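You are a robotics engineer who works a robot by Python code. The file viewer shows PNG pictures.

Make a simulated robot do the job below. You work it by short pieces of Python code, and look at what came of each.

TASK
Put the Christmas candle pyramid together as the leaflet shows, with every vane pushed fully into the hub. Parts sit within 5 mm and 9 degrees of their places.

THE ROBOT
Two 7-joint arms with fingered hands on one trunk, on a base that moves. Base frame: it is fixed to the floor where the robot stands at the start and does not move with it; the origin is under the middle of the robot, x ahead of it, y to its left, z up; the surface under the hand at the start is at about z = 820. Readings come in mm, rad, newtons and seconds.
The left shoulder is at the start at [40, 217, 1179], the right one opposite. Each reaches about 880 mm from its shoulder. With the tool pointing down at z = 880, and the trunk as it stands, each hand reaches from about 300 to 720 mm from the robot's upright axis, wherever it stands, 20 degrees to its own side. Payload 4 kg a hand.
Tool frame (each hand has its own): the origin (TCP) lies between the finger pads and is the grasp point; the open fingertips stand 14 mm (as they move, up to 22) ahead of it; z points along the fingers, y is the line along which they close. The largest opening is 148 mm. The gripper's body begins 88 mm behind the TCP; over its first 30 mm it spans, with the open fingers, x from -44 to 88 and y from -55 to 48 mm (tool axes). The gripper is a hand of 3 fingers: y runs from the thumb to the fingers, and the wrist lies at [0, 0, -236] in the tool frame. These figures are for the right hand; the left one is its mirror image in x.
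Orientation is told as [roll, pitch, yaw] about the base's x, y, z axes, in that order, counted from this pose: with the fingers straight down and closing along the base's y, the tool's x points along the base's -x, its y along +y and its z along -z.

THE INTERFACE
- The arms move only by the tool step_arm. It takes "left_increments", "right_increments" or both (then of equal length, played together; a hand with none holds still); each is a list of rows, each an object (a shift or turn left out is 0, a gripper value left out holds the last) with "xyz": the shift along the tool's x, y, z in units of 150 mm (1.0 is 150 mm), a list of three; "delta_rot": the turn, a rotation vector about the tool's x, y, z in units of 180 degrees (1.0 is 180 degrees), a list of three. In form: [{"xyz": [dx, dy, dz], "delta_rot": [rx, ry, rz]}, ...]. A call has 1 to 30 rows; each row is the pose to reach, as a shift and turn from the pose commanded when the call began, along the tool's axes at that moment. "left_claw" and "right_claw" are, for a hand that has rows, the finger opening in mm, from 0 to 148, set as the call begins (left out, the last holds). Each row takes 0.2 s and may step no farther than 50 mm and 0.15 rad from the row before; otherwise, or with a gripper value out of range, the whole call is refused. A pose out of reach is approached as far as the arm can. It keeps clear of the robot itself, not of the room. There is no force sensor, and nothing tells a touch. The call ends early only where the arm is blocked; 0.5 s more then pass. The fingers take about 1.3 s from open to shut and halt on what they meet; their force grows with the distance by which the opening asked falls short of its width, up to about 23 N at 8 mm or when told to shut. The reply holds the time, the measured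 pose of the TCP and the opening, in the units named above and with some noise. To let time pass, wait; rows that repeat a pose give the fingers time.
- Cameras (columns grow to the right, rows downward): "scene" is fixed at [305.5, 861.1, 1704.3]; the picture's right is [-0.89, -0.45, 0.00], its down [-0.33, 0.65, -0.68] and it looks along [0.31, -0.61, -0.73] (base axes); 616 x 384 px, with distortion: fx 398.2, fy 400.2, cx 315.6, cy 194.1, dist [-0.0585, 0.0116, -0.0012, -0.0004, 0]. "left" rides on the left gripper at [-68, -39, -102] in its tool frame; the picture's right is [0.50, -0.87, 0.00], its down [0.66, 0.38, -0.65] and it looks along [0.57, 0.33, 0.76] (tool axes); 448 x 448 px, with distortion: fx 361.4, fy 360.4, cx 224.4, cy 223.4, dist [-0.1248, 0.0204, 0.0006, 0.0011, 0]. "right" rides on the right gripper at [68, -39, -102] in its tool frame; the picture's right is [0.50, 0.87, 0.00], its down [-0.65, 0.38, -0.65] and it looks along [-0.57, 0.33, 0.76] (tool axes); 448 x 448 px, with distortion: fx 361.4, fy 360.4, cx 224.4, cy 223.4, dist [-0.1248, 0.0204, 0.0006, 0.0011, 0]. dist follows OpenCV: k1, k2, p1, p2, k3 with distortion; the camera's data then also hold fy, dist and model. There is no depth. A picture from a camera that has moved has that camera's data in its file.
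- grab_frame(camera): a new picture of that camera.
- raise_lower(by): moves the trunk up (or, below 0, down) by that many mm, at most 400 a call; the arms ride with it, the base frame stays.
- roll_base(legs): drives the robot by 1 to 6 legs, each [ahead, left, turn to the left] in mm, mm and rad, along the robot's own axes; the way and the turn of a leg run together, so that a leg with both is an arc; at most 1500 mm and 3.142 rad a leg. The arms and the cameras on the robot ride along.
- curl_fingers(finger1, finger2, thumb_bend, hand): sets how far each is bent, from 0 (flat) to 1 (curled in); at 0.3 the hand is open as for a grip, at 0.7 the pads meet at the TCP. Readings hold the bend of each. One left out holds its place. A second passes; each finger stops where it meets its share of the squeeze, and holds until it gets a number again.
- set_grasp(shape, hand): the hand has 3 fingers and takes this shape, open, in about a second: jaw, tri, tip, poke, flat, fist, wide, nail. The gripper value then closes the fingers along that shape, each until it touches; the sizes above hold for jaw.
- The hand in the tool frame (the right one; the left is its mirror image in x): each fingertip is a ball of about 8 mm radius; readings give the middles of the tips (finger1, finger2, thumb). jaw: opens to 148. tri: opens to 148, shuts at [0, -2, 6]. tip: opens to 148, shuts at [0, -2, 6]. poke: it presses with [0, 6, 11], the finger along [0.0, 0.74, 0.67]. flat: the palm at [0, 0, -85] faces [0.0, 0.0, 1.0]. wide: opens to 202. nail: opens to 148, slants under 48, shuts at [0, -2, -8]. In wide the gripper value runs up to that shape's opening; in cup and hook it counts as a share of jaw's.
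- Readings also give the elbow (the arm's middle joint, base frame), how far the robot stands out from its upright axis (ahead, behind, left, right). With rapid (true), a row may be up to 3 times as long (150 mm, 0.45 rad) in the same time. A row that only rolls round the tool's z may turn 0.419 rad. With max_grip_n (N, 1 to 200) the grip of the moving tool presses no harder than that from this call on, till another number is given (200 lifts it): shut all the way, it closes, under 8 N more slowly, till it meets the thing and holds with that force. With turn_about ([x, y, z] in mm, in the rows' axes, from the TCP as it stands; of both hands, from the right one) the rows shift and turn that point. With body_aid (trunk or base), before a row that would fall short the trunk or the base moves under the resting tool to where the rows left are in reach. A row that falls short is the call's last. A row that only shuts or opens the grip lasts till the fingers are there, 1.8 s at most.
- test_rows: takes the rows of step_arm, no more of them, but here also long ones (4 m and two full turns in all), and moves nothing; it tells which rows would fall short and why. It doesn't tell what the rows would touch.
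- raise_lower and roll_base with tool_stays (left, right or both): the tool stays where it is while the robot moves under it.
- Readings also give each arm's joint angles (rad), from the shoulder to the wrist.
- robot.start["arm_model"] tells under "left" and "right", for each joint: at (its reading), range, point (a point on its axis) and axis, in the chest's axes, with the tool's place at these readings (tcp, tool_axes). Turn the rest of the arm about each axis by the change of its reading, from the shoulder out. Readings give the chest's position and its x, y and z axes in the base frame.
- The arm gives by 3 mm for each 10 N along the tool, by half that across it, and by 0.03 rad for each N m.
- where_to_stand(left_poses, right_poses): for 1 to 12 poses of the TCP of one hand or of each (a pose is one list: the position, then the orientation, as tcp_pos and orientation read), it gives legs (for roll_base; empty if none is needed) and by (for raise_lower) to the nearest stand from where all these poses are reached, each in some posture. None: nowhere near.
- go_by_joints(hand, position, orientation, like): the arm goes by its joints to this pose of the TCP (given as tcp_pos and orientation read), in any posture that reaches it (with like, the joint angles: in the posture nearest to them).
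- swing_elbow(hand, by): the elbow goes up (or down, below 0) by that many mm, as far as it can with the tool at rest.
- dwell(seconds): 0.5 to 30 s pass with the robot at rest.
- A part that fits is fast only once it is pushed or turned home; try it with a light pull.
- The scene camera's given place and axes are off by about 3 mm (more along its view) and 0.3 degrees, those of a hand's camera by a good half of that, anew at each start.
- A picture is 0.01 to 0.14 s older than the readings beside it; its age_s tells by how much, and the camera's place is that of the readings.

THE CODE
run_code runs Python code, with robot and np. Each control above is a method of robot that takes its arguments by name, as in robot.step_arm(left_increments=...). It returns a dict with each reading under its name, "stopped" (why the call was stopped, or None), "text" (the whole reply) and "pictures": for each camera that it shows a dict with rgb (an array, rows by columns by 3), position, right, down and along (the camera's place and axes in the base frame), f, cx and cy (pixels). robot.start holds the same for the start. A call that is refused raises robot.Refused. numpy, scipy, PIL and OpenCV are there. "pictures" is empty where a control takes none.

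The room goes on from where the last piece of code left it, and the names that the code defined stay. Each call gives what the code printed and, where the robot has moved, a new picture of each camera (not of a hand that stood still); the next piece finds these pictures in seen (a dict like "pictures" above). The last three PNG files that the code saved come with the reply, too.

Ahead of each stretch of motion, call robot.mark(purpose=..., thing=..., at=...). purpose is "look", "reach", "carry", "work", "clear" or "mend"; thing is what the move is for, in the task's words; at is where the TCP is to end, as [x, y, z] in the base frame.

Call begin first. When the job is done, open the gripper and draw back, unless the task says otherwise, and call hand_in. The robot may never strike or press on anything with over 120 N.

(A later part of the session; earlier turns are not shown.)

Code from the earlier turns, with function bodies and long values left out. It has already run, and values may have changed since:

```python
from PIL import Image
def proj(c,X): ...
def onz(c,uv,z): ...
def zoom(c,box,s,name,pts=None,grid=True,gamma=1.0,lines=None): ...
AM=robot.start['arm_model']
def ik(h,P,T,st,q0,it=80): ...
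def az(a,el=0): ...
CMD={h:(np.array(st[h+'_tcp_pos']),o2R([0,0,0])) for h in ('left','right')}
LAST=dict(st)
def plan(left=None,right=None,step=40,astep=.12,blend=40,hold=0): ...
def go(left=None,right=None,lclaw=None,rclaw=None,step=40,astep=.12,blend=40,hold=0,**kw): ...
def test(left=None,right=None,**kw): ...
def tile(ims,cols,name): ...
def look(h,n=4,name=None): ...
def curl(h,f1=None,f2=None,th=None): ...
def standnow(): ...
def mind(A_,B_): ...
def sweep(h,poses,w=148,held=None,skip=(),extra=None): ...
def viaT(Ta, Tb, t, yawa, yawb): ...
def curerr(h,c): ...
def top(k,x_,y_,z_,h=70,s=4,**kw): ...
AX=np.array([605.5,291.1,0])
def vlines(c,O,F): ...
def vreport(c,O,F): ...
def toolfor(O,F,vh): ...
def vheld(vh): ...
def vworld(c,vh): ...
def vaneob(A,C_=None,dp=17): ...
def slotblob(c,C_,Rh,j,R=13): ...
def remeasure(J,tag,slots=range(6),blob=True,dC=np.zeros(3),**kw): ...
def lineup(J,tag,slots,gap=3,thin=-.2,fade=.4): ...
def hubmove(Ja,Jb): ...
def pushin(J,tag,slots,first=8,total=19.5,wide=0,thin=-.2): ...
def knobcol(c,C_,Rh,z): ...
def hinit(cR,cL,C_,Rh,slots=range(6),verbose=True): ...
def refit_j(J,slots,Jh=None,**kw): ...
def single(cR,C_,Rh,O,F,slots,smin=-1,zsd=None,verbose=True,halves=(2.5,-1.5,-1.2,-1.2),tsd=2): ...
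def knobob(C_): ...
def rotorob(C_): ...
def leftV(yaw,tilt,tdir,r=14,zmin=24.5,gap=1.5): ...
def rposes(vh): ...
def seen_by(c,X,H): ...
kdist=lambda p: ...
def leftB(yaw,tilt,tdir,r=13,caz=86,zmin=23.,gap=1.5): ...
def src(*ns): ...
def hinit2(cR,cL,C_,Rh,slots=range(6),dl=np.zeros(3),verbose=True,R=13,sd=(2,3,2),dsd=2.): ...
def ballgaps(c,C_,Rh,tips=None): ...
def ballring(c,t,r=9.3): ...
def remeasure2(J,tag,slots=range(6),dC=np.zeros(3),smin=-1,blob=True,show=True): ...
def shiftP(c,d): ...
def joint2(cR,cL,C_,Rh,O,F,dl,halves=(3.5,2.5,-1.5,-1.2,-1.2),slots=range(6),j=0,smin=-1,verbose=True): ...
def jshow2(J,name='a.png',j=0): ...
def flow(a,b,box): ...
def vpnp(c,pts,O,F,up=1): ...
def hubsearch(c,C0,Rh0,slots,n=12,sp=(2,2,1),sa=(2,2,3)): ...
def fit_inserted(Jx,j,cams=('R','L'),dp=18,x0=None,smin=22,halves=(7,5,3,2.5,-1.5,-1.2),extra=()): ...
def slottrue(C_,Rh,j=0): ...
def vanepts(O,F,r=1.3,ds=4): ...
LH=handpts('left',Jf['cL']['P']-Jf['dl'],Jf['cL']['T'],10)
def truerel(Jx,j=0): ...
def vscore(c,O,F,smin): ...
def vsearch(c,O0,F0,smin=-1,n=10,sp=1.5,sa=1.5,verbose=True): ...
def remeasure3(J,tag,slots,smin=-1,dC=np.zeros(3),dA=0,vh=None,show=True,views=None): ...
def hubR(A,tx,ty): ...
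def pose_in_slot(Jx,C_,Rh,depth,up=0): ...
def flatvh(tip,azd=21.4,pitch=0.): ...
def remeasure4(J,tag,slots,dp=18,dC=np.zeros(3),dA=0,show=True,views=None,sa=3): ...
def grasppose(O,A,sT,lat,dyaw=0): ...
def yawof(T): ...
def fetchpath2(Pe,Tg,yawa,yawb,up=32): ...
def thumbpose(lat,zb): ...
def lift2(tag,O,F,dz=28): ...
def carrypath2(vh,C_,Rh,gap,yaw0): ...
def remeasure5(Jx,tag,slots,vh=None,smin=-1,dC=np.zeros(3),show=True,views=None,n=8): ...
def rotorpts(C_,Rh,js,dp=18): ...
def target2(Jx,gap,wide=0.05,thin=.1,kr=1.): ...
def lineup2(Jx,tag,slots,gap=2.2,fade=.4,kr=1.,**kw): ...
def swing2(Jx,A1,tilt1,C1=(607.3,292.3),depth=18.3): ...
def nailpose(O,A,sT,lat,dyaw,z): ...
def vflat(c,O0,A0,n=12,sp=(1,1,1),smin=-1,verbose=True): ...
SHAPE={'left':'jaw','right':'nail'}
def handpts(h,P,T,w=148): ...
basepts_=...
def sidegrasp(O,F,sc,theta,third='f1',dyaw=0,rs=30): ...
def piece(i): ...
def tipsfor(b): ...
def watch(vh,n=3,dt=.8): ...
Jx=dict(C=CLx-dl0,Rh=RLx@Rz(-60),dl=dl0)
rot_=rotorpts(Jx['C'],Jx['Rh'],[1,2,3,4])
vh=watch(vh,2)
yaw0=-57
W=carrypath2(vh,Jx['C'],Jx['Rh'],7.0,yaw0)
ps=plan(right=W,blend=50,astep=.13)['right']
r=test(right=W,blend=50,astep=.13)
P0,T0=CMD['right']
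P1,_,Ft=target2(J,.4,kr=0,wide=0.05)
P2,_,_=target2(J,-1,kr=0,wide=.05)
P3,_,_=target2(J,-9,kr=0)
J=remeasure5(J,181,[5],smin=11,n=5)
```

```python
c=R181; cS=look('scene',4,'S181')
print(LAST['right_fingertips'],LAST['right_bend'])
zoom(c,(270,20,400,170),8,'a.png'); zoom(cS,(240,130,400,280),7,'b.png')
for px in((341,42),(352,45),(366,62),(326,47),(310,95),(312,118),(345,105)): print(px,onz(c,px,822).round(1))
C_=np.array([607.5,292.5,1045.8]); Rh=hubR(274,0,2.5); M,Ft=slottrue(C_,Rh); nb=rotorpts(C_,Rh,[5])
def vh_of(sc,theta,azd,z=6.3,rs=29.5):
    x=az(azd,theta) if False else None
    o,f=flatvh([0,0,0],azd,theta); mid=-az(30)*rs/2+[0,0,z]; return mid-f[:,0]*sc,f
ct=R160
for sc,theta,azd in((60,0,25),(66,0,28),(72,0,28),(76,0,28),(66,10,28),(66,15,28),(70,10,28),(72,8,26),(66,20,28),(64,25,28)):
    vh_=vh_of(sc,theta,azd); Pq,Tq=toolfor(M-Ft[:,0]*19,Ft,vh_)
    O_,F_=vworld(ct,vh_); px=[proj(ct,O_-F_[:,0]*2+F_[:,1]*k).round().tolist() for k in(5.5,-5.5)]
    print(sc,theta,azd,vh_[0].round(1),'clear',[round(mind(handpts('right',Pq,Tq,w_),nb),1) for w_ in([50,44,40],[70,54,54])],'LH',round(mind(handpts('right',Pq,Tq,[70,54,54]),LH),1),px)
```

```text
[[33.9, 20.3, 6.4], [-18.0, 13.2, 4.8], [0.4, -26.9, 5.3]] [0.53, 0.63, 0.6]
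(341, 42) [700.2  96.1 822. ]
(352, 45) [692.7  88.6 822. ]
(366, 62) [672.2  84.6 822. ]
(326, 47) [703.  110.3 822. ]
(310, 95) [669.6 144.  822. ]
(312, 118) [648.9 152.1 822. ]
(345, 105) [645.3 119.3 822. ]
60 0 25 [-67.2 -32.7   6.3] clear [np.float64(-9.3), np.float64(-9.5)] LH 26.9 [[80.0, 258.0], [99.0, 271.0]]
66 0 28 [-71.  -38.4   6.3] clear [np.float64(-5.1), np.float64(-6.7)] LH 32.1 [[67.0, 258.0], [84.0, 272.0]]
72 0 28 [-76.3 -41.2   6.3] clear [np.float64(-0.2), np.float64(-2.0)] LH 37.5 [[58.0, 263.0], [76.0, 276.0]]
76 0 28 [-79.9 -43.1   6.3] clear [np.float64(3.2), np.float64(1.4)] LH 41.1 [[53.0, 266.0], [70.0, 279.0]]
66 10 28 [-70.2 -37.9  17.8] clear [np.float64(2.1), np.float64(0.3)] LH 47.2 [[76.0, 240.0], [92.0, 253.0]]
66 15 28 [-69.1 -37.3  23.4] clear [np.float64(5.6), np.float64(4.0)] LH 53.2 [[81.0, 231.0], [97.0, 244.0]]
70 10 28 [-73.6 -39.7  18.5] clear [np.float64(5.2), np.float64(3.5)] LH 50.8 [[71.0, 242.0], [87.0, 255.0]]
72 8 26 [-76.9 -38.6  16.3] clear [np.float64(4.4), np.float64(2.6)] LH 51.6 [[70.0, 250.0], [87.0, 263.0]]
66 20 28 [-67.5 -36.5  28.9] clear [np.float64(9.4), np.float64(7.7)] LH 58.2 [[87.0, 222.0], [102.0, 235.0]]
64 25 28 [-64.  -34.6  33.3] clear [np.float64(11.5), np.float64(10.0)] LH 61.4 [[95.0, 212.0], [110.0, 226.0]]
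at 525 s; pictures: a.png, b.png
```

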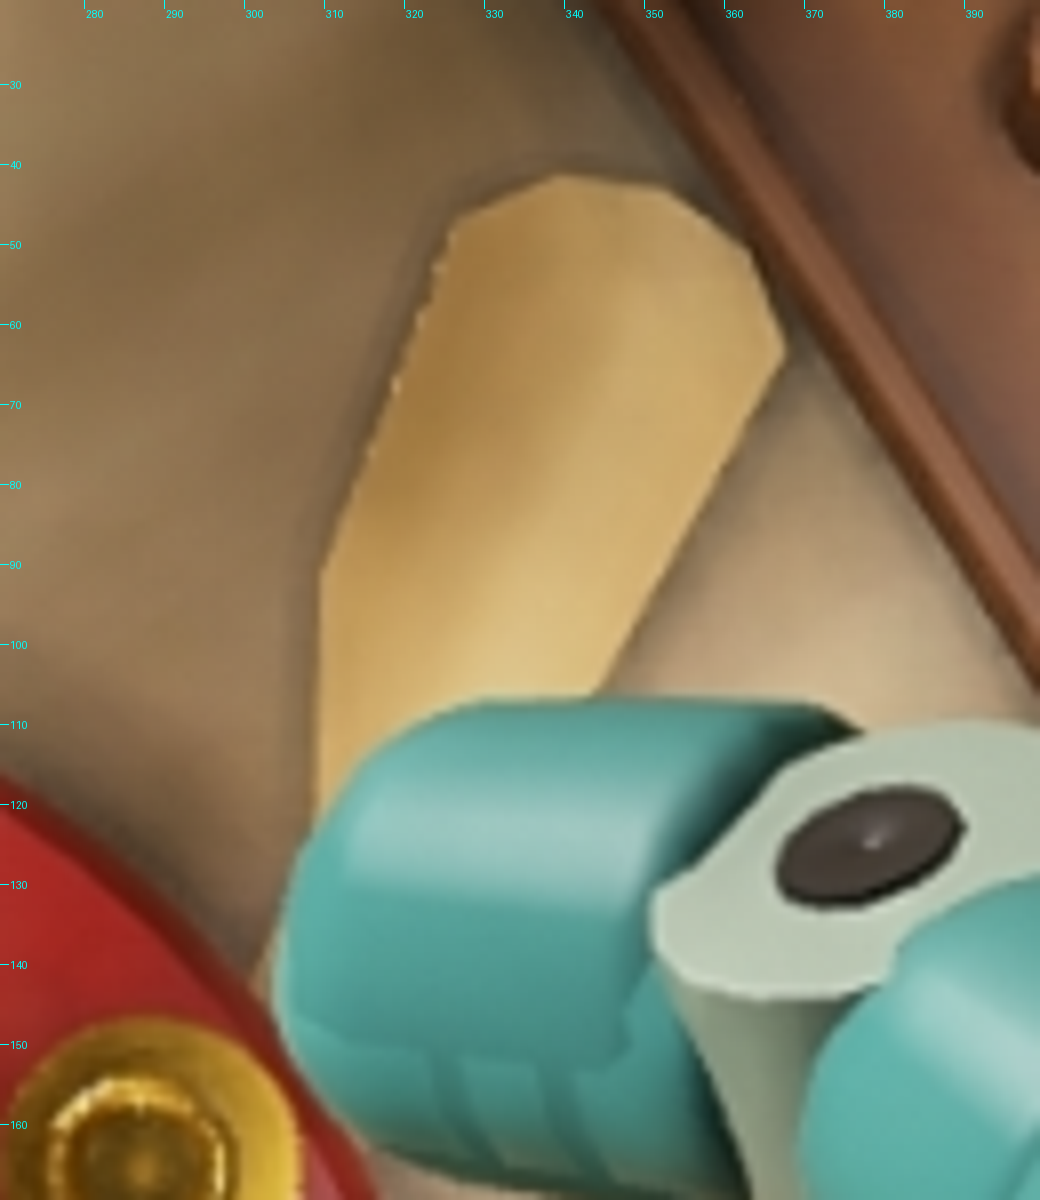

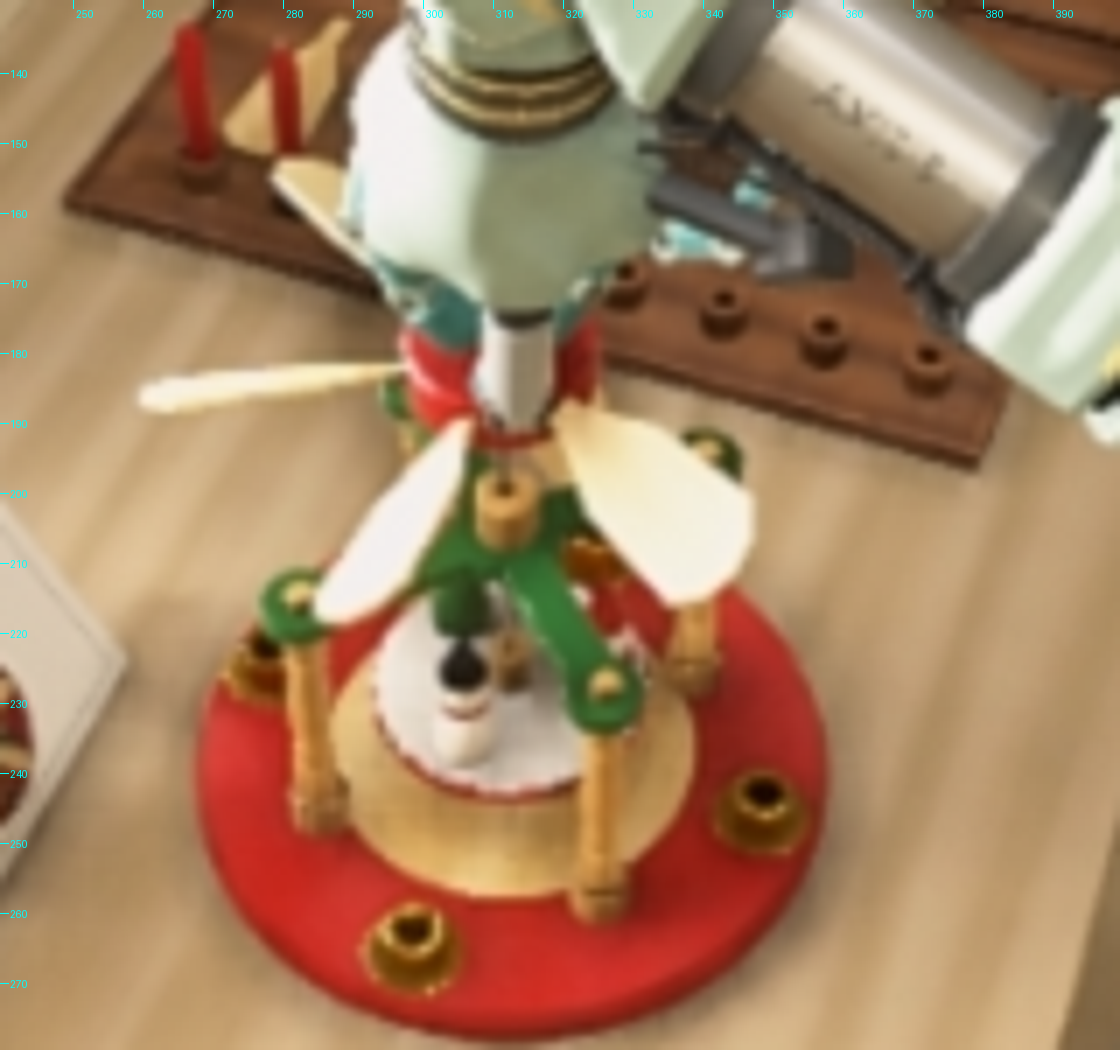

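```python
c=R181
end=onz(c,(352,43),822.3); A0=-53; O0=end-az(A0)*106.9; O0[2]=821
O,F,A_=vflat(c,O0,A0,n=20,sp=(1.5,1.5,.3),smin=30)
rim=[onz(c,p,832.5) for p in((348,0),(400,95))]; print(rim)
zoom(c,(270,20,400,170),8,'a.png',lines=vlines(c,O,F))
print(np.linalg.norm(O[:2]-AX[:2]))
Ov,Av=O.copy(),A_
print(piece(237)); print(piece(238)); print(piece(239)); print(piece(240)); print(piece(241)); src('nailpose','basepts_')
```

```text
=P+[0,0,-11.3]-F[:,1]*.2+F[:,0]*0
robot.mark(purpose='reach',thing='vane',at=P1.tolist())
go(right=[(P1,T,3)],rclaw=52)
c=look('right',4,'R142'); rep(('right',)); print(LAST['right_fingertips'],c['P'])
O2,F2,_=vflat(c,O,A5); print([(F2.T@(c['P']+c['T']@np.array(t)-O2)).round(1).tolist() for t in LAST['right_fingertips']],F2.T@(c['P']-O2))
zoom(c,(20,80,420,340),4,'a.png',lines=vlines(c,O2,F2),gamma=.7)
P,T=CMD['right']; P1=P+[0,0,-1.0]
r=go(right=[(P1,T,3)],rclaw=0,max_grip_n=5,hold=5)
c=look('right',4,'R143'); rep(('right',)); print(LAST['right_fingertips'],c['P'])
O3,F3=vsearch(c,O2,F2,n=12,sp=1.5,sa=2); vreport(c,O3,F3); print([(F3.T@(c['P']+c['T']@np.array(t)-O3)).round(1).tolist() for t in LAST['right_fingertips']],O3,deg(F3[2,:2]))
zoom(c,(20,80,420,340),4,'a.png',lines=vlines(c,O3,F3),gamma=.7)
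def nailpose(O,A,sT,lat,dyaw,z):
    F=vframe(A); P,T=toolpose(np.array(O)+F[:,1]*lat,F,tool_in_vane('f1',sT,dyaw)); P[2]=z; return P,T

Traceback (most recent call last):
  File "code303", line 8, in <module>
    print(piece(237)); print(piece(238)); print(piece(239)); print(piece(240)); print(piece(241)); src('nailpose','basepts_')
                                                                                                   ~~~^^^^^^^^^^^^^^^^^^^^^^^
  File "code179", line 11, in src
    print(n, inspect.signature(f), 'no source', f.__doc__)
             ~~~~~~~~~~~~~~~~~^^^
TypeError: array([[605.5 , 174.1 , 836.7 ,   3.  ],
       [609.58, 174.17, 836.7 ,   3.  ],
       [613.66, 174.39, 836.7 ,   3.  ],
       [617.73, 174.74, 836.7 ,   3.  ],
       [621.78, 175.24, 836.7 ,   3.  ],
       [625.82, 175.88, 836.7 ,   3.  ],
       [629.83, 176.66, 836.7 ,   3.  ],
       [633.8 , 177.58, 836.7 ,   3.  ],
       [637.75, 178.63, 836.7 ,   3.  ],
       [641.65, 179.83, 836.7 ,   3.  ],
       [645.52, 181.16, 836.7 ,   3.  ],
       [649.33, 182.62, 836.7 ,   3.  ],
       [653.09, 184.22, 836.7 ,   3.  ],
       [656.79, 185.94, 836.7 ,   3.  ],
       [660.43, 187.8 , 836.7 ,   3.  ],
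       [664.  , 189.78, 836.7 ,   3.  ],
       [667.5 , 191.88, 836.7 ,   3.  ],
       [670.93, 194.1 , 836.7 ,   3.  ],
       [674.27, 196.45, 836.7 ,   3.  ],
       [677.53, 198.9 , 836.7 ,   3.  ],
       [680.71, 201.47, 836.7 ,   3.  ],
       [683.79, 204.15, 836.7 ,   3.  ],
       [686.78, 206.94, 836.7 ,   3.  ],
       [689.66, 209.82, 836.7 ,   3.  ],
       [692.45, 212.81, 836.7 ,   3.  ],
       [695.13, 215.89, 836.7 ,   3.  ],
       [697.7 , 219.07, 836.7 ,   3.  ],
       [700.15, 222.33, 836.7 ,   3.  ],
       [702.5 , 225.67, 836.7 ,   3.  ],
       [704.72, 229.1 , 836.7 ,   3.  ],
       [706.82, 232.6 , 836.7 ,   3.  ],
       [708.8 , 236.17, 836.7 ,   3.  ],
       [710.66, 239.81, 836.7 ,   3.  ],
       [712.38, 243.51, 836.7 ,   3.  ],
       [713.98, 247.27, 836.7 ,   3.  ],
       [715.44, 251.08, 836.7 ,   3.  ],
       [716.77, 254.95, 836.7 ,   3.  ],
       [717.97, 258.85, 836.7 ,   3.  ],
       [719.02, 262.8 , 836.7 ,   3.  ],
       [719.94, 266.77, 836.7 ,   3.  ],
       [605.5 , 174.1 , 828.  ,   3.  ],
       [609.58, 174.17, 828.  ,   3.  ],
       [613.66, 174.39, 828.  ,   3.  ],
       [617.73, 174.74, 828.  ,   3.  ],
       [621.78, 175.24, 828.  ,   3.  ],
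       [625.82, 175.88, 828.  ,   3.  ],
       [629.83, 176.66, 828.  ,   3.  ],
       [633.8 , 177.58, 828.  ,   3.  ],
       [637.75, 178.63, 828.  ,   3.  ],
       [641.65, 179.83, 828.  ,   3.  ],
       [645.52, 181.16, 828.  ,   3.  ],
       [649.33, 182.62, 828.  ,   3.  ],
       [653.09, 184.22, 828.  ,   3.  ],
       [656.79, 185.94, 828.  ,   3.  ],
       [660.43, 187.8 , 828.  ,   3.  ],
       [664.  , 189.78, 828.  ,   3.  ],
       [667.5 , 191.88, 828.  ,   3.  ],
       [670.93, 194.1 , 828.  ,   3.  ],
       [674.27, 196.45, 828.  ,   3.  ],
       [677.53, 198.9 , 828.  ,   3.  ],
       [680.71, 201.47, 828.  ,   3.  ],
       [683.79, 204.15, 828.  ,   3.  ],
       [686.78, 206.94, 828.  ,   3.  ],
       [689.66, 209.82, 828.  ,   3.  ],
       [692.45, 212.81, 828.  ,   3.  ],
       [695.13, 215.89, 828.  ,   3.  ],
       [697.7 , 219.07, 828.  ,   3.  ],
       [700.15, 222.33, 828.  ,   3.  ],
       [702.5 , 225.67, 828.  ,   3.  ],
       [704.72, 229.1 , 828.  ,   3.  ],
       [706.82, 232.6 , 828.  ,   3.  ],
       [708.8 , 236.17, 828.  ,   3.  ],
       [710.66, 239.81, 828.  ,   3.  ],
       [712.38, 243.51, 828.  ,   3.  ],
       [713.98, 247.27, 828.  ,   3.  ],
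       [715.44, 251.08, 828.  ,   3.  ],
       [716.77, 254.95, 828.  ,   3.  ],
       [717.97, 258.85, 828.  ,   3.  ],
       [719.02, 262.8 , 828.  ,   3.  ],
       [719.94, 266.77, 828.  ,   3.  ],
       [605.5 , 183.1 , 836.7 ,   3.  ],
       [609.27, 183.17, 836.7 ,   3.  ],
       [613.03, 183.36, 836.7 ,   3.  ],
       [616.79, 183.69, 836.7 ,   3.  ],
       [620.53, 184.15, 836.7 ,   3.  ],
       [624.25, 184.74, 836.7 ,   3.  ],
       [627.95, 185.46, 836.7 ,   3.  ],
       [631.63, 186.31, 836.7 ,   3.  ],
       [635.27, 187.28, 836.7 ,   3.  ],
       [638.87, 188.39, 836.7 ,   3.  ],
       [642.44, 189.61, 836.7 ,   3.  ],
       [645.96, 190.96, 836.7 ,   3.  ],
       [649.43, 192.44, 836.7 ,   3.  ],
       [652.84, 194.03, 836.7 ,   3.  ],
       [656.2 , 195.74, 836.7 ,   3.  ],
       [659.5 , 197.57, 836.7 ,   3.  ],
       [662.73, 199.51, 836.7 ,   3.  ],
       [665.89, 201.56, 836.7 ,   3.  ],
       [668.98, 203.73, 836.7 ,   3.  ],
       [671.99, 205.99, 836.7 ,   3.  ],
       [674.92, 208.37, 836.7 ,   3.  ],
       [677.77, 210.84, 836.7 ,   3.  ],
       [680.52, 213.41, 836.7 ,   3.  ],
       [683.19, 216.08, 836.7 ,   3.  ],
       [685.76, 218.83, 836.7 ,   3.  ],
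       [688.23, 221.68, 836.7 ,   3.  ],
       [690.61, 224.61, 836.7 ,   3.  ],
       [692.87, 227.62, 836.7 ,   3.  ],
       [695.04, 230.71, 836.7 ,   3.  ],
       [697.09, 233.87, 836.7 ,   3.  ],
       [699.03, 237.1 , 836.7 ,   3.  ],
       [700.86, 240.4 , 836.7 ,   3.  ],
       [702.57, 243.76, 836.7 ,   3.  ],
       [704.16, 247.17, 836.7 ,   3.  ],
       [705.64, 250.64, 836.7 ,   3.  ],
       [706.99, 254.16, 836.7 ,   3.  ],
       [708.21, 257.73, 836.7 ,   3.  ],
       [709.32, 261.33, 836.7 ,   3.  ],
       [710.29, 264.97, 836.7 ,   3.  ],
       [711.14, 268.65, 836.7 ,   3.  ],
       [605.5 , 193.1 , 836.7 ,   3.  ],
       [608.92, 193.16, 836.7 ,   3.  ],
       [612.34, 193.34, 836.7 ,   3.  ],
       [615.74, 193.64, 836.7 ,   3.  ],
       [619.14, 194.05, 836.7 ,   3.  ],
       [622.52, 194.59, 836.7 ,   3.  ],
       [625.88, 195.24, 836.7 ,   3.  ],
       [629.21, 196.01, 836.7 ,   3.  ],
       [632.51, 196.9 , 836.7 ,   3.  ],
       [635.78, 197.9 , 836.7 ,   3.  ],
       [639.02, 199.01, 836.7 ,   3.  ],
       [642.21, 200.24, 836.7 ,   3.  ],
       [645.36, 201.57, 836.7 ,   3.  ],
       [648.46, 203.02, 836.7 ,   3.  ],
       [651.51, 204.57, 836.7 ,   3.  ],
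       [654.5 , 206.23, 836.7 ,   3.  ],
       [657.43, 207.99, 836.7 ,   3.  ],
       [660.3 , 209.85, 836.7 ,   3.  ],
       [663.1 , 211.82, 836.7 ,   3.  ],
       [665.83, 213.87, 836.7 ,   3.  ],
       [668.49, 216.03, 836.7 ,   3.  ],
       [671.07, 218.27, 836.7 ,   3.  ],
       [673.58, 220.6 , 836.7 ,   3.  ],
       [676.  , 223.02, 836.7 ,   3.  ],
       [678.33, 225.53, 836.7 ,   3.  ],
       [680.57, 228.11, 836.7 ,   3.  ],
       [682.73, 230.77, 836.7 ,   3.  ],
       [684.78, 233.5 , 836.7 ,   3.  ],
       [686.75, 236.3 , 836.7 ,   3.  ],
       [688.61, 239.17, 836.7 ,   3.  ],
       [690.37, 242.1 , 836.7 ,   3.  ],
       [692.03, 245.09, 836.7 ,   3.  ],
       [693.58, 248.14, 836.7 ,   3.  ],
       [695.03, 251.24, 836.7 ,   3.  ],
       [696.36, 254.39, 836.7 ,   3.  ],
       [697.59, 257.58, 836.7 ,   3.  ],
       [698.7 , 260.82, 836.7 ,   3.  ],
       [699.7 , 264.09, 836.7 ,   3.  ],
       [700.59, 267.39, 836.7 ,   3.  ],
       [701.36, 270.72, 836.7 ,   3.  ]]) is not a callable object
at 525 s; pictures: a.png
```

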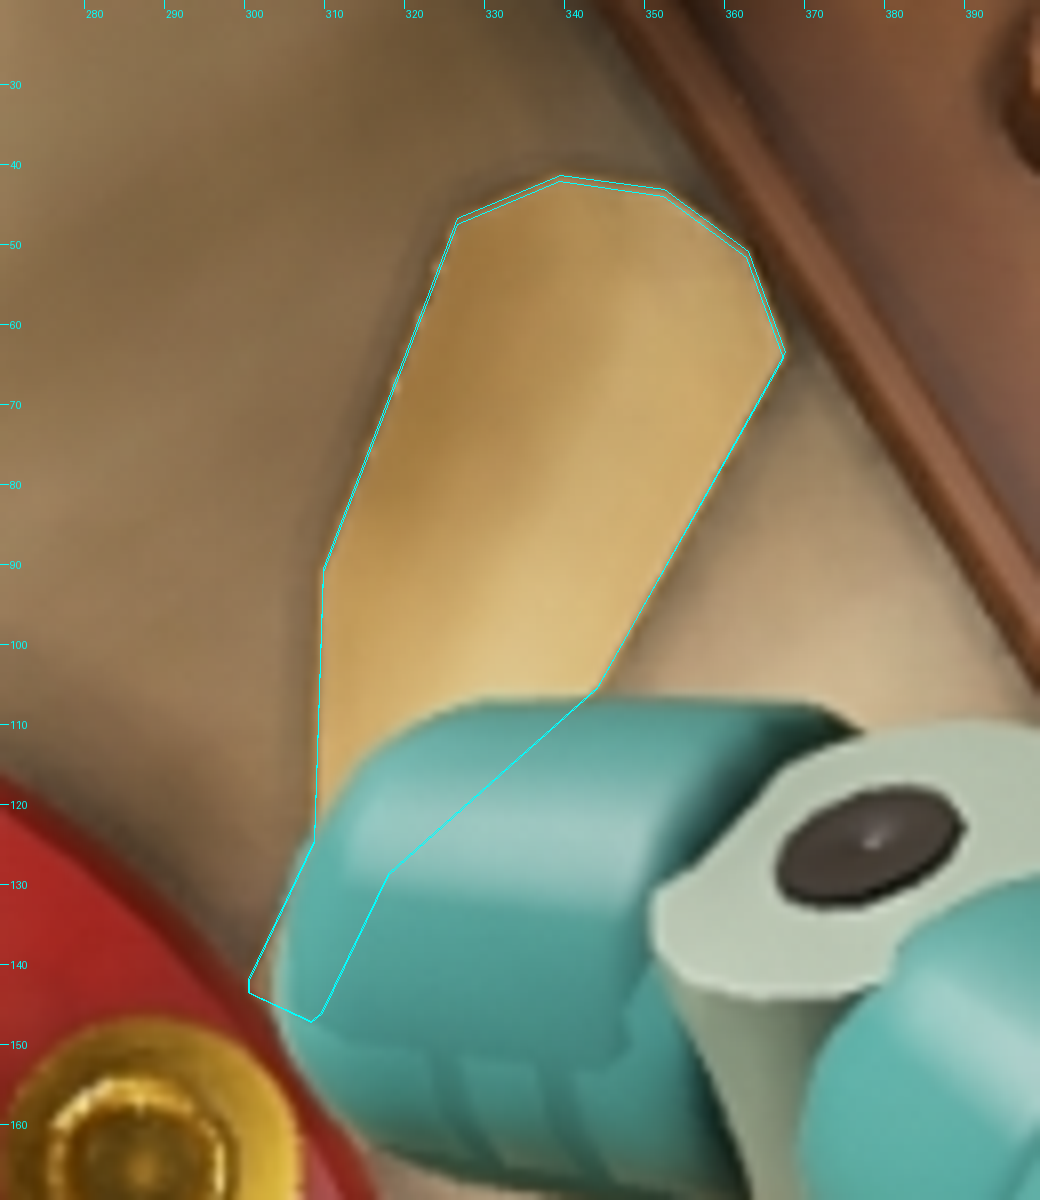

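```python
print(Ov,Av,rim,np.linalg.norm(Ov[:2]-np.array(AX)[:2]))
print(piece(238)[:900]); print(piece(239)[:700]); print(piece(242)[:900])
for k in('R143','R144'):
    c=globals()[k]; O_,F_=vsearch(c,*vworld(c,flatvh((-72,-41,2),30)),n=14,sp=2.5,sa=2); print(k,end=' '); vreport(c,O_,F_)
tile([Image.fromarray(globals()[k]['rgb'].astype(np.uint8)).resize((896,896)) for k in('R142','R144')],2,'a.png')
cups=[np.array([537.8,28.]),np.array([584.5,32.5]),np.array([631.4,36.5]),np.array([678,40.8])]
tile([top(k,610,35,846,h=100,s=4,lines=[np.c_[np.cos(np.linspace(0,6.3,30)),np.sin(np.linspace(0,6.3,30))]*10+(cu-[610,35]) for cu in cups]) for k in('R150','R161')],2,'b.png')
```

```text
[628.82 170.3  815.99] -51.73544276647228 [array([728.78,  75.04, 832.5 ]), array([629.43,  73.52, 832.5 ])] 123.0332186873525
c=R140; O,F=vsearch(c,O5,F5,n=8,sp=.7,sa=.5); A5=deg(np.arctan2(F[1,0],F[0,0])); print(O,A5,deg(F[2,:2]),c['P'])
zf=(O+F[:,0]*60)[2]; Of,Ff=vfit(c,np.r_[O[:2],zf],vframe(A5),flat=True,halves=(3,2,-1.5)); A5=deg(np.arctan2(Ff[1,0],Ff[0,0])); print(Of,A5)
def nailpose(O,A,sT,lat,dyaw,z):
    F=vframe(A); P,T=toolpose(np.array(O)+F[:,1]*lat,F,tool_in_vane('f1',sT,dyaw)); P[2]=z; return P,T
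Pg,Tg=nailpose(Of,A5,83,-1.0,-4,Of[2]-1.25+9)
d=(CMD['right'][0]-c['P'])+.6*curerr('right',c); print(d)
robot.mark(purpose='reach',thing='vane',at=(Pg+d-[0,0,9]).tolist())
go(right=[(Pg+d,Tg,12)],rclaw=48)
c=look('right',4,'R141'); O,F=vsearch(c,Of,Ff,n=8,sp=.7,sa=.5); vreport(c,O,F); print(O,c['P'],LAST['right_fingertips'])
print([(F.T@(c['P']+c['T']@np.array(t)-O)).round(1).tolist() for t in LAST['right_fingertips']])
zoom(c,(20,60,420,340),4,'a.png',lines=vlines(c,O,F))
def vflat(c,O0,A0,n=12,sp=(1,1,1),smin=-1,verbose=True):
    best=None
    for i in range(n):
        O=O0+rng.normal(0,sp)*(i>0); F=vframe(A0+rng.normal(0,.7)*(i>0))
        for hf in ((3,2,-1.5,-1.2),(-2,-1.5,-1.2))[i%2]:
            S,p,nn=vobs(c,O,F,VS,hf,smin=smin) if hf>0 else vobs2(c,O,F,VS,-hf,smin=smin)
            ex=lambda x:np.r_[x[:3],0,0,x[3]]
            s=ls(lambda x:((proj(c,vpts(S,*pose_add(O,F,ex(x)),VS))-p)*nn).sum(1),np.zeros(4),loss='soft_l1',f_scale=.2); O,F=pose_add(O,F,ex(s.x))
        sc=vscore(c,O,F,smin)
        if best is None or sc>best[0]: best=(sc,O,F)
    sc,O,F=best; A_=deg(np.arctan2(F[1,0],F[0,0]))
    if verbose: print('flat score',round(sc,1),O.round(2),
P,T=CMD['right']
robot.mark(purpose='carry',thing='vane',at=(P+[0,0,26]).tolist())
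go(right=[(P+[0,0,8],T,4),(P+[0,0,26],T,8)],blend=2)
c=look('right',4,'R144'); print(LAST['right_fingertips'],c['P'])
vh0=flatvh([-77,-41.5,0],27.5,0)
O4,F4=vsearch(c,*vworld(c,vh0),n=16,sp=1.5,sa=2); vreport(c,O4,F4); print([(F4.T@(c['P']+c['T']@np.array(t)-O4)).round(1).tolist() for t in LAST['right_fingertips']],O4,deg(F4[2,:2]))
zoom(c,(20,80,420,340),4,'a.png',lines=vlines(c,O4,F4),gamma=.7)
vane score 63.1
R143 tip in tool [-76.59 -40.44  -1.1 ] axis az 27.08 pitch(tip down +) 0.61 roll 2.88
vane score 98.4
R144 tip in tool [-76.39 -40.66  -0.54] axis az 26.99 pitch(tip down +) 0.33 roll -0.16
at 525 s; pictures: a.png, b.png
```

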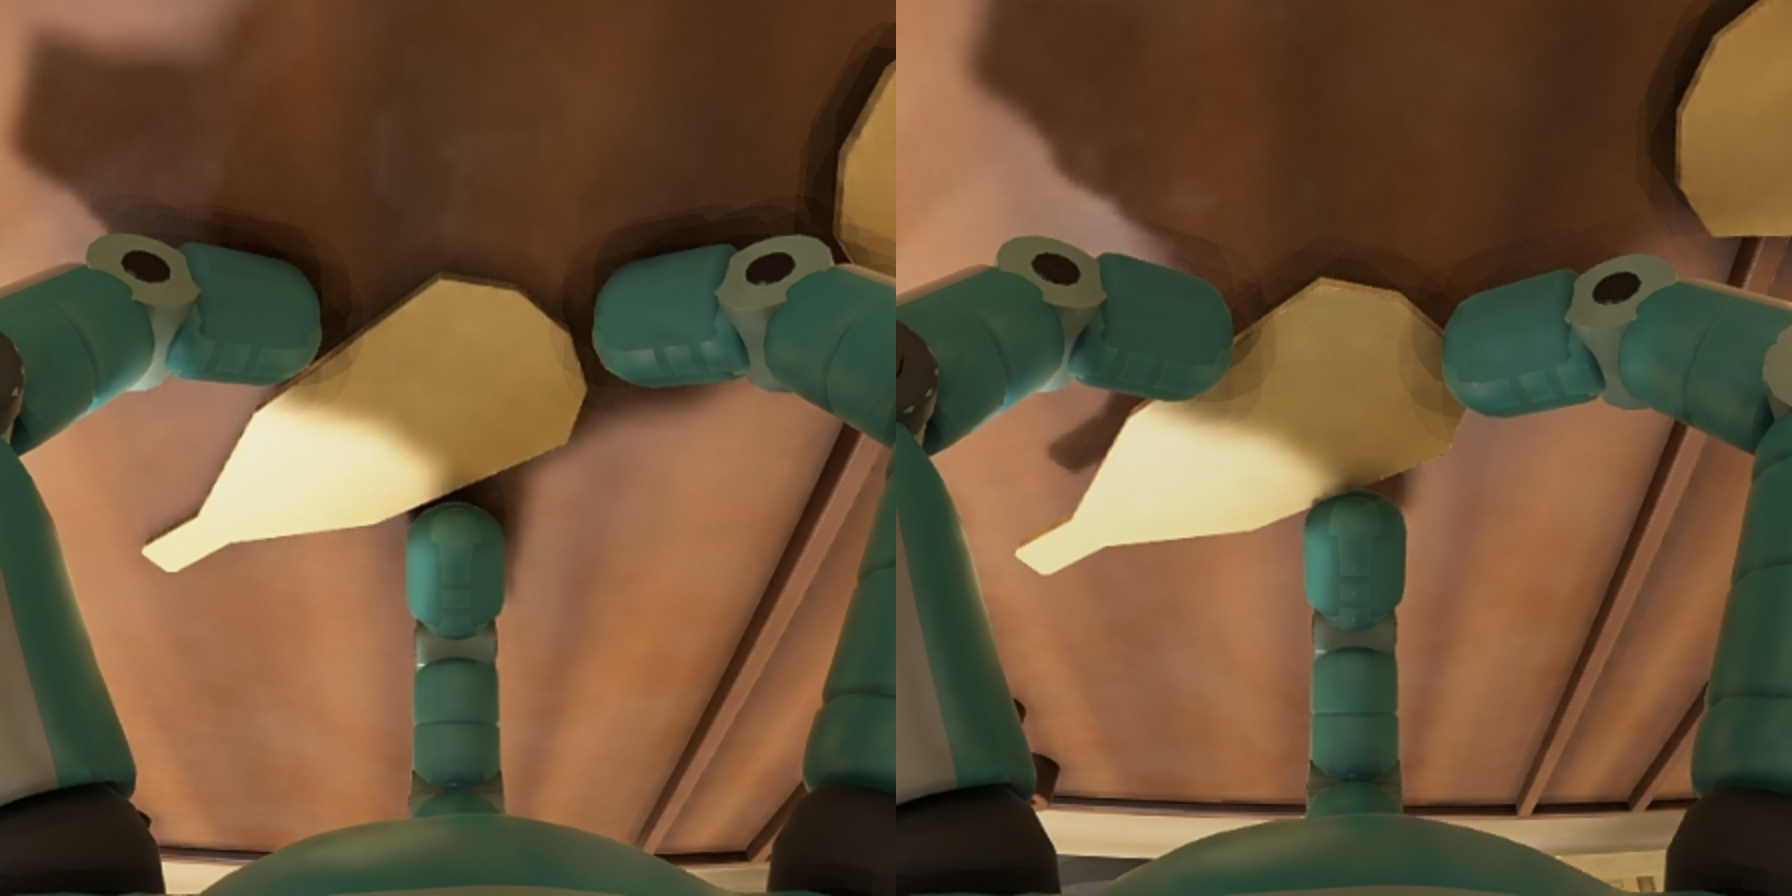

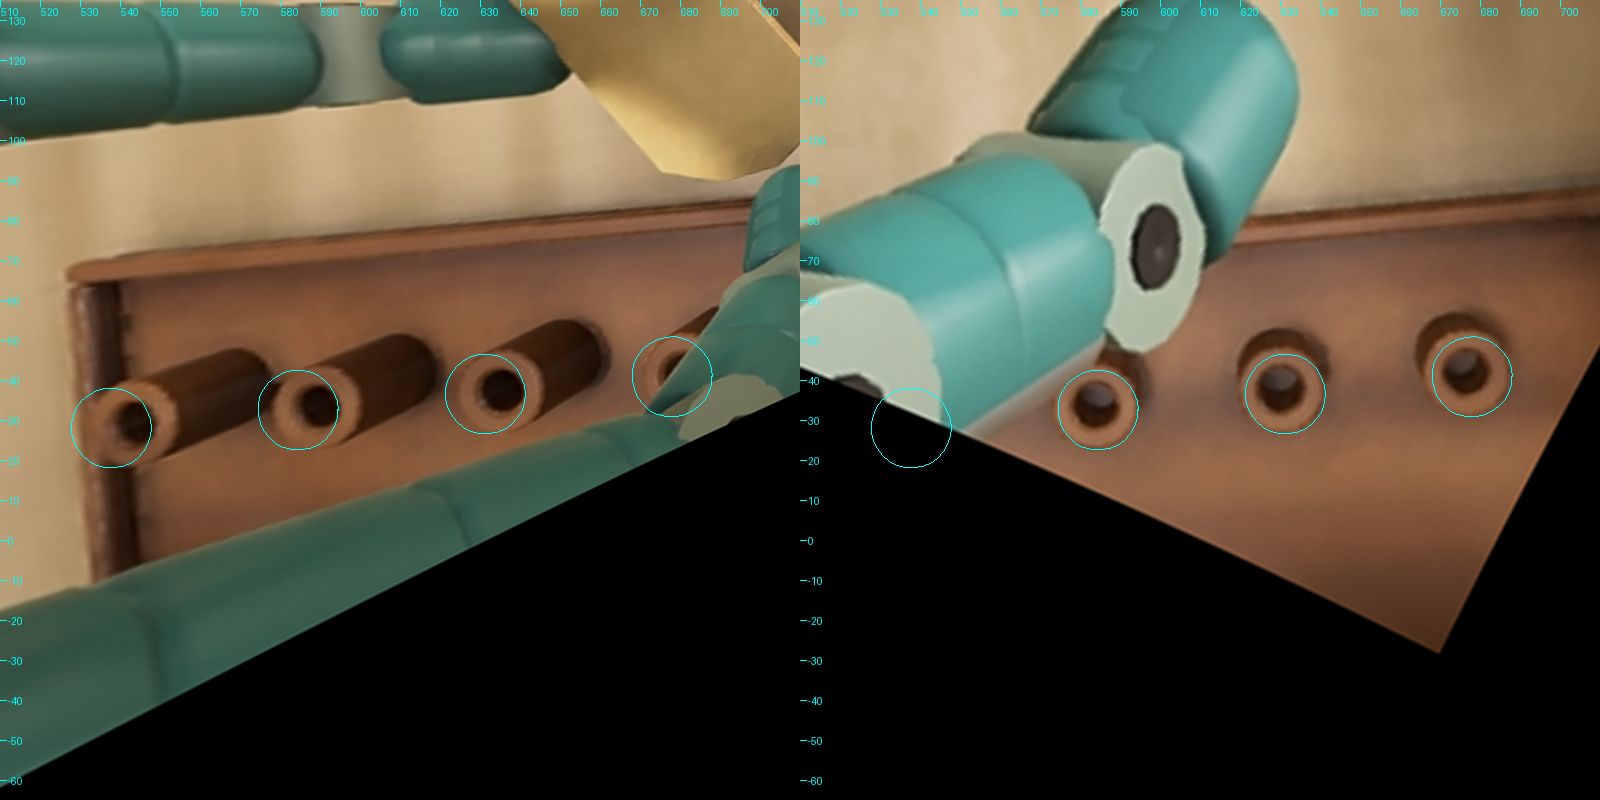

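```python
c=R181; Ov2=c['position']+(Ov-c['position'])*((820.8-c['position'][2])/(Ov[2]-c['position'][2])); print(Ov2)
Ov=Ov2; 
Ph,Th=nailpose(Ov,Av,68,0,0,849); P,T=CMD['right']; ya=yawof(T)%360; yb=yawof(Th)%360; print(Ph,ya,yb)
W=[(P+[2,-45,2],T),(np.array([650,100,1000.]),viaT(T,Th,.6,ya,yb)),(Ph+[0,-3,60],Th),(Ph,Th,25)]
ps=plan(right=W,blend=40,astep=.13)['right']
sweep('right',ps,w=18,skip=('santa','tree','snow','disc','shaft'),extra={'rotor':rot_,'LH':LH,'base':basepts_})
r=test(right=W,blend=40,astep=.13)
Oe=np.array([745,143,820.8])-az(-28)*83; print(Oe,np.linalg.norm(Oe[:2]-AX[:2]))
Pe,Te=nailpose(Oe,-28,83,0,-3,822); print(ik('right',Pe,Te,standnow(),[.8,.77,-.89,1.5,1.7,-1.87,-2.6]))
SHAPE['right']='nail'; sweep('right',[(Pe,Te)],w=54,skip=('santa','tree','snow','disc','shaft'),extra={'rotor':rot_,'LH':LH,'base':basepts_,'rim':np.array([[x,64+(x-501)*.0875,829,4] for x in range(600,900,4)])}); SHAPE['right']='jaw'
Pc,Tc=nailpose(np.array([608,34.5,844.3])-az(-25)*60,-25,83,0,-3,845); print(Pc,ik('right',Pc,Tc,standnow(),[.8,.77,-.89,1.5,1.7,-1.87,-2.6]),AM['right']['range'])
```

```text
[628.53 170.21 820.8 ]
[670.65 116.82 849.  ] 123.56454926279602 158.2645572335277
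closest [('base', (np.float64(36.6), 12)), ('cand1', (np.float64(37.7), 10)), ('hub', (np.float64(47.7), 0)), ('LH', (np.float64(49.3), 0)), ('csk1', (np.float64(54.9), 12))] of 13
13 rows: every row is in reach
right fingertips at the last pose, as now bent (base frame): [[695.0, 85.0, 843.0], [649.0, 111.0, 844.0], [681.0, 142.0, 843.0]]
[671.72 181.97 820.8 ] 127.65058562223606
(array([ 0.91,  0.62, -1.06,  1.11,  1.57, -1.7 , -2.97]), np.float64(4.750295454830924), np.float64(0.014835714106916208))
closest [('rim', (np.float64(8.4), 0)), ('base', (np.float64(32.9), 0)), ('cand2', (np.float64(38.2), 0)), ('csk2', (np.float64(39.5), 0)), ('cand3', (np.float64(42.7), 0))] of 1
[628.85  24.78 845.  ] (array([ 0.57,  0.96, -0.92,  1.89,  1.59, -1.82, -2.62]), np.float64(0.014653077206207942), np.float64(4.4395731337890744e-05)) [[-1.15192, 2.96706], [-0.40143, 2.56563], [-2.56563, 2.56563], [0.03491, 2.51327], [-2.86234, 2.86234], [-2.86234, 2.86234], [-3.00197, 3.00197]]
at 525 s; pictures: scene
```

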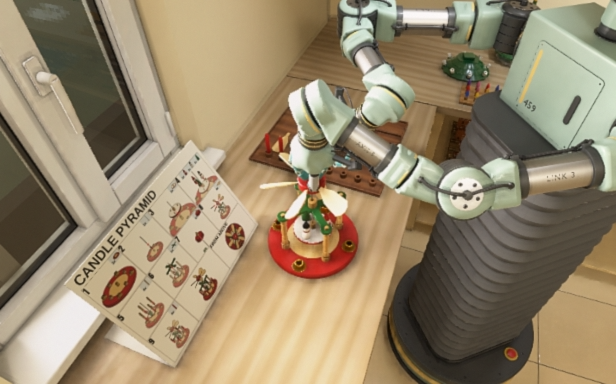

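```python
rimpts=np.array([[x,63+(x-501)*.0875,829,4] for x in range(500,960,4)])
SHAPE['right']='nail'; out=[]
for A_ in(-52,-47,-42,-37):
  for x_ in range(715,800,8):
    for y_ in range(126,175,4):
        Oe=np.array([x_,y_,820.8])-az(A_)*83; Pe,Te=nailpose(Oe,A_,83,0,-3,820); H=handpts('right',Pe,Te,54)
        cl=min(mind(H,rimpts),mind(H,basepts_),np.linalg.norm(Oe[:2]-AX[:2])-122)
        if cl>=7: out.append((round(np.linalg.norm(Pe[:2]-[680,105])),A_,x_,y_,round(cl,1)))
SHAPE['right']='jaw'; out.sort()
for o_ in out[:10]:
    Oe=np.array([o_[2],o_[3],820.8])-az(o_[1])*83; print(o_,ik('right',*nailpose(Oe,o_[1],83,0,-3,820),standnow(),[.8,.77,-.89,1.5,1.7,-1.87,-2.6]))
```

```text
(103, -37, 771, 154, np.float64(9.7)) (array([ 0.97,  0.55, -1.08,  0.9 ,  1.57, -1.64, -2.97]), np.float64(3.7142980598999555), np.float64(0.01022291037033777))
(105, -42, 771, 158, np.float64(7.6)) (array([ 0.92,  0.49, -0.88,  0.83,  1.46, -1.72, -2.94]), np.float64(0.019182297060320822), np.float64(3.24448317244044e-05))
(105, -37, 771, 158, np.float64(7.4)) (array([ 0.98,  0.54, -1.09,  0.89,  1.57, -1.63, -2.97]), np.float64(4.260221918295169), np.float64(0.011645535224508905))
(107, -52, 771, 162, np.float64(7.9)) (array([ 0.93,  0.48, -0.88,  0.81,  1.46, -1.71, -2.77]), np.float64(0.029713605262394388), np.float64(4.798845905040237e-05))
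(110, -52, 771, 166, np.float64(7.0)) (array([ 0.94,  0.46, -0.88,  0.79,  1.45, -1.71, -2.78]), np.float64(0.04569265371836792), np.float64(7.079301422587127e-05))
(110, -37, 779, 154, np.float64(9.1)) (array([ 0.98,  0.55, -1.09,  0.89,  1.57, -1.63, -2.97]), np.float64(7.805139100980054), np.float64(0.02144114022416255))
(112, -42, 779, 158, np.float64(9.4)) (array([ 1.  ,  0.51, -1.08,  0.78,  1.57, -1.61, -2.97]), np.float64(0.7594102456818816), np.float64(0.0019414968943099946))
(112, -37, 779, 158, np.float64(12.8)) (array([ 0.98,  0.54, -1.1 ,  0.88,  1.57, -1.63, -2.97]), np.float64(8.365036699376144), np.float64(0.022829826942829277))
(114, -52, 779, 162, np.float64(7.3)) (array([ 0.95,  0.46, -0.88,  0.75,  1.44, -1.69, -2.82]), np.float64(0.09864372220890168), np.float64(0.00014267608677068848))
(114, -47, 779, 162, np.float64(10.0)) (array([ 0.95,  0.46, -0.88,  0.75,  1.44, -1.69, -2.91]), np.float64(0.0991595431929869), np.float64(0.0001439300867264105))
at 525 s; pictures: none, as the robot has not moved
```

```python
robot.mark(purpose='mend',thing='vane',at=Ph.tolist())
curl('right',.655,.655,.655)
go(right=W,blend=40,astep=.13,max_grip_n=8)
c=look('right',4,'R182'); O,F,A_=vflat(c,Ov,Av,n=14,sp=(1.5,1.5,.7)); vreport(c,O,F); print(c['P'],CMD['right'][0],curerr('right',c))
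print([(F.T@(c['P']+c['T']@np.array(t)-O)).round(1).tolist() for t in LAST['right_fingertips']])
zoom(c,(40,40,420,320),4,'a.png',lines=vlines(c,O,F))
```

```text
right width 15.5 [[15.8, 9.5, 6.7], [-14.8, 9.1, 6.5], [0.3, -17.3, 6.2]] [0.64, 0.65, 0.65] t 526.4
flat score 33.4 [628.13 171.47 819.89] -52.0
tip in tool [-60.65 -34.42  29.82] axis az 30.36 pitch(tip down +) 0.1 roll 0.1
[671.88 117.09 849.58] [670.65 116.82 849.  ] [0.99 0.48 1.34]
[[87.3, 1.2, 24.2], [61.6, -14.3, 23.2], [61.3, 16.1, 23.5]]
at 529 s; pictures: scene, right, a.png
```

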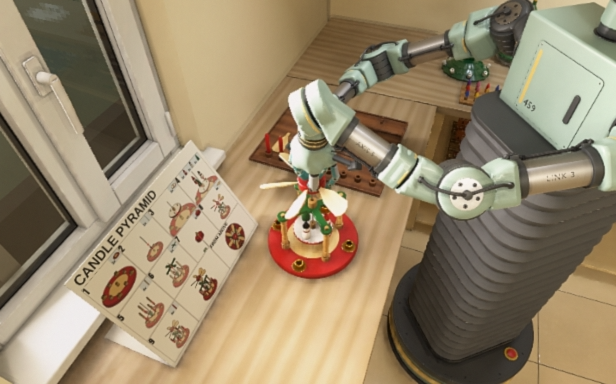

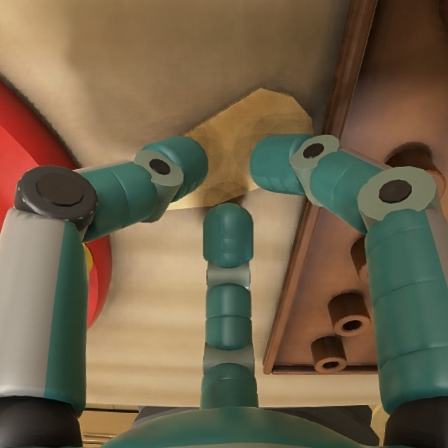

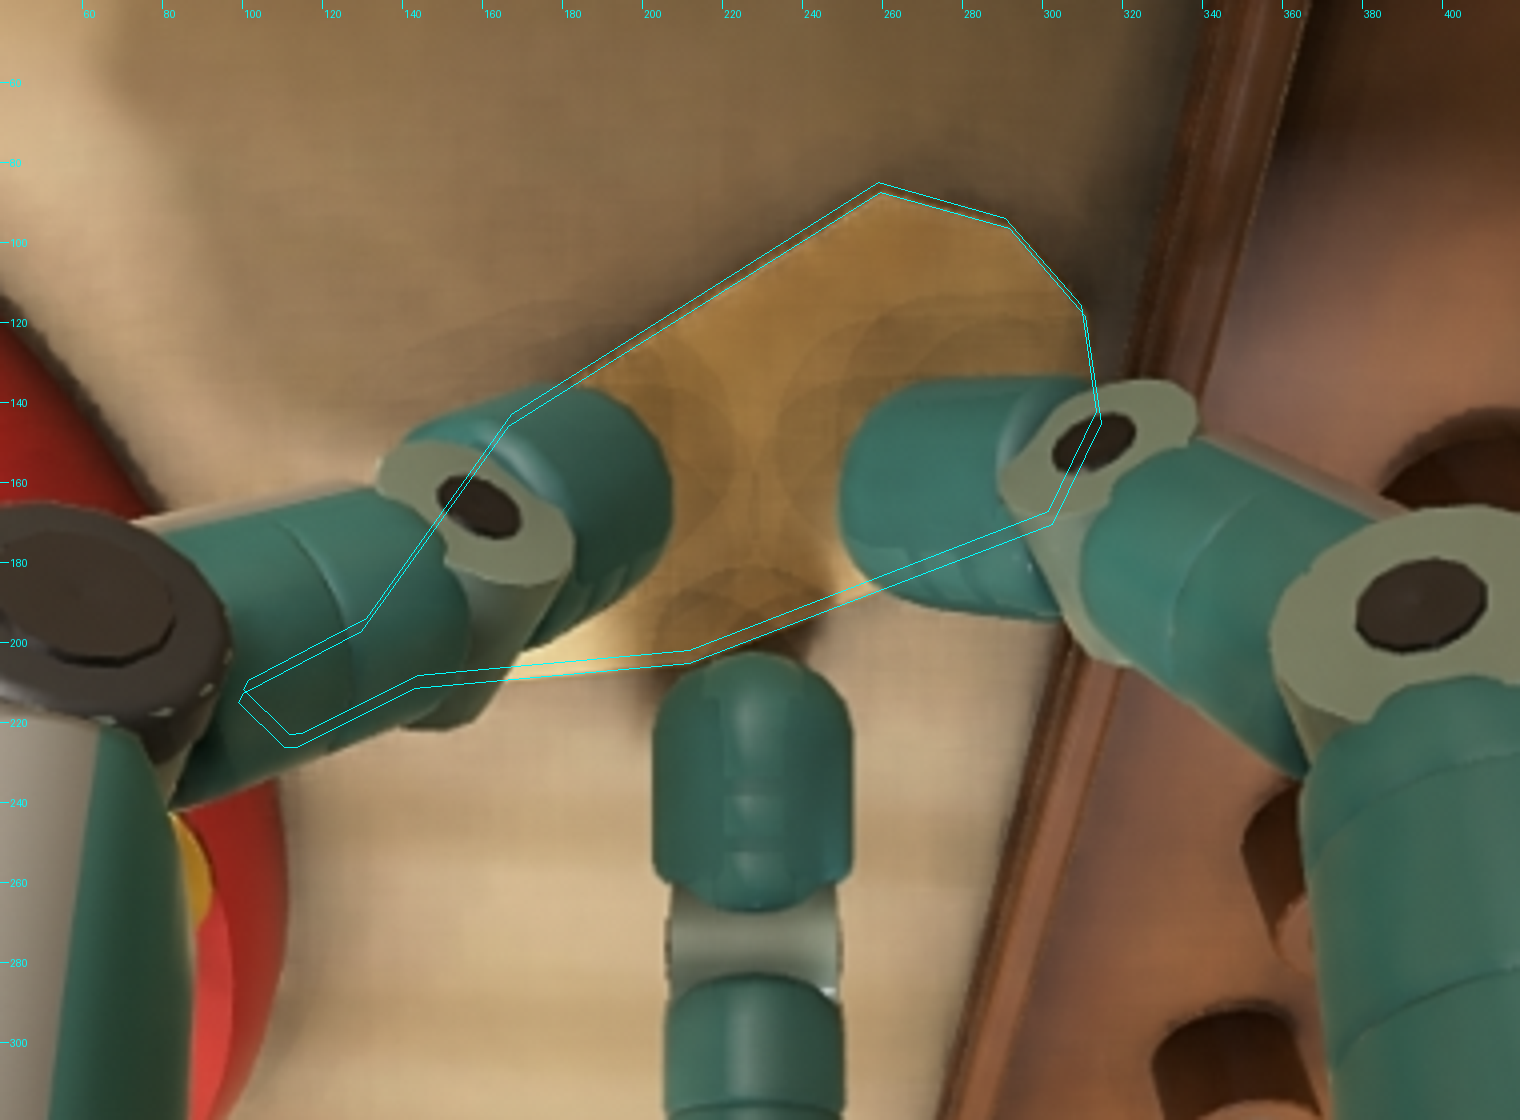

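```python
P,T=CMD['right']; zc=834.2
P0=np.r_[P[:2]+[-.5,-.5],zc]; O0=O.copy()
tips=[np.array([660,174]),np.array([692,190]),np.array([717.6,225.6])]
W=[(P0+[0,0,3],T,6),(P0,T,2)]+[(np.r_[P0[:2]+t-O0[:2],zc],T,12) for t in tips]
print([np.linalg.norm(t-AX[:2]).round(1) for t in tips]); r=test(right=W,blend=1)
if 'every row' in r['text']:
    robot.mark(purpose='mend',thing='vane',at=W[-1][0].tolist())
    go(right=W,blend=1)
    c=look('right',3,'R183'); print(c['P'],CMD['right'][0])
    Og=O0+np.r_[W[-1][0][:2]-P0[:2],0]
    zoom(c,(40,40,420,320),4,'a.png',lines=vlines(c,Og,F))
```

```text
[np.float64(129.2), np.float64(133.1), np.float64(129.8)]
15 rows: every row is in reach
right fingertips at the last pose, as now bent (base frame): [[770.0, 156.0, 828.0], [743.0, 167.0, 828.0], [766.0, 186.0, 828.0]]
[758.71 171.57 835.49] [759.62 170.45 834.2 ]
at 533 s; pictures: scene, right, a.png
```

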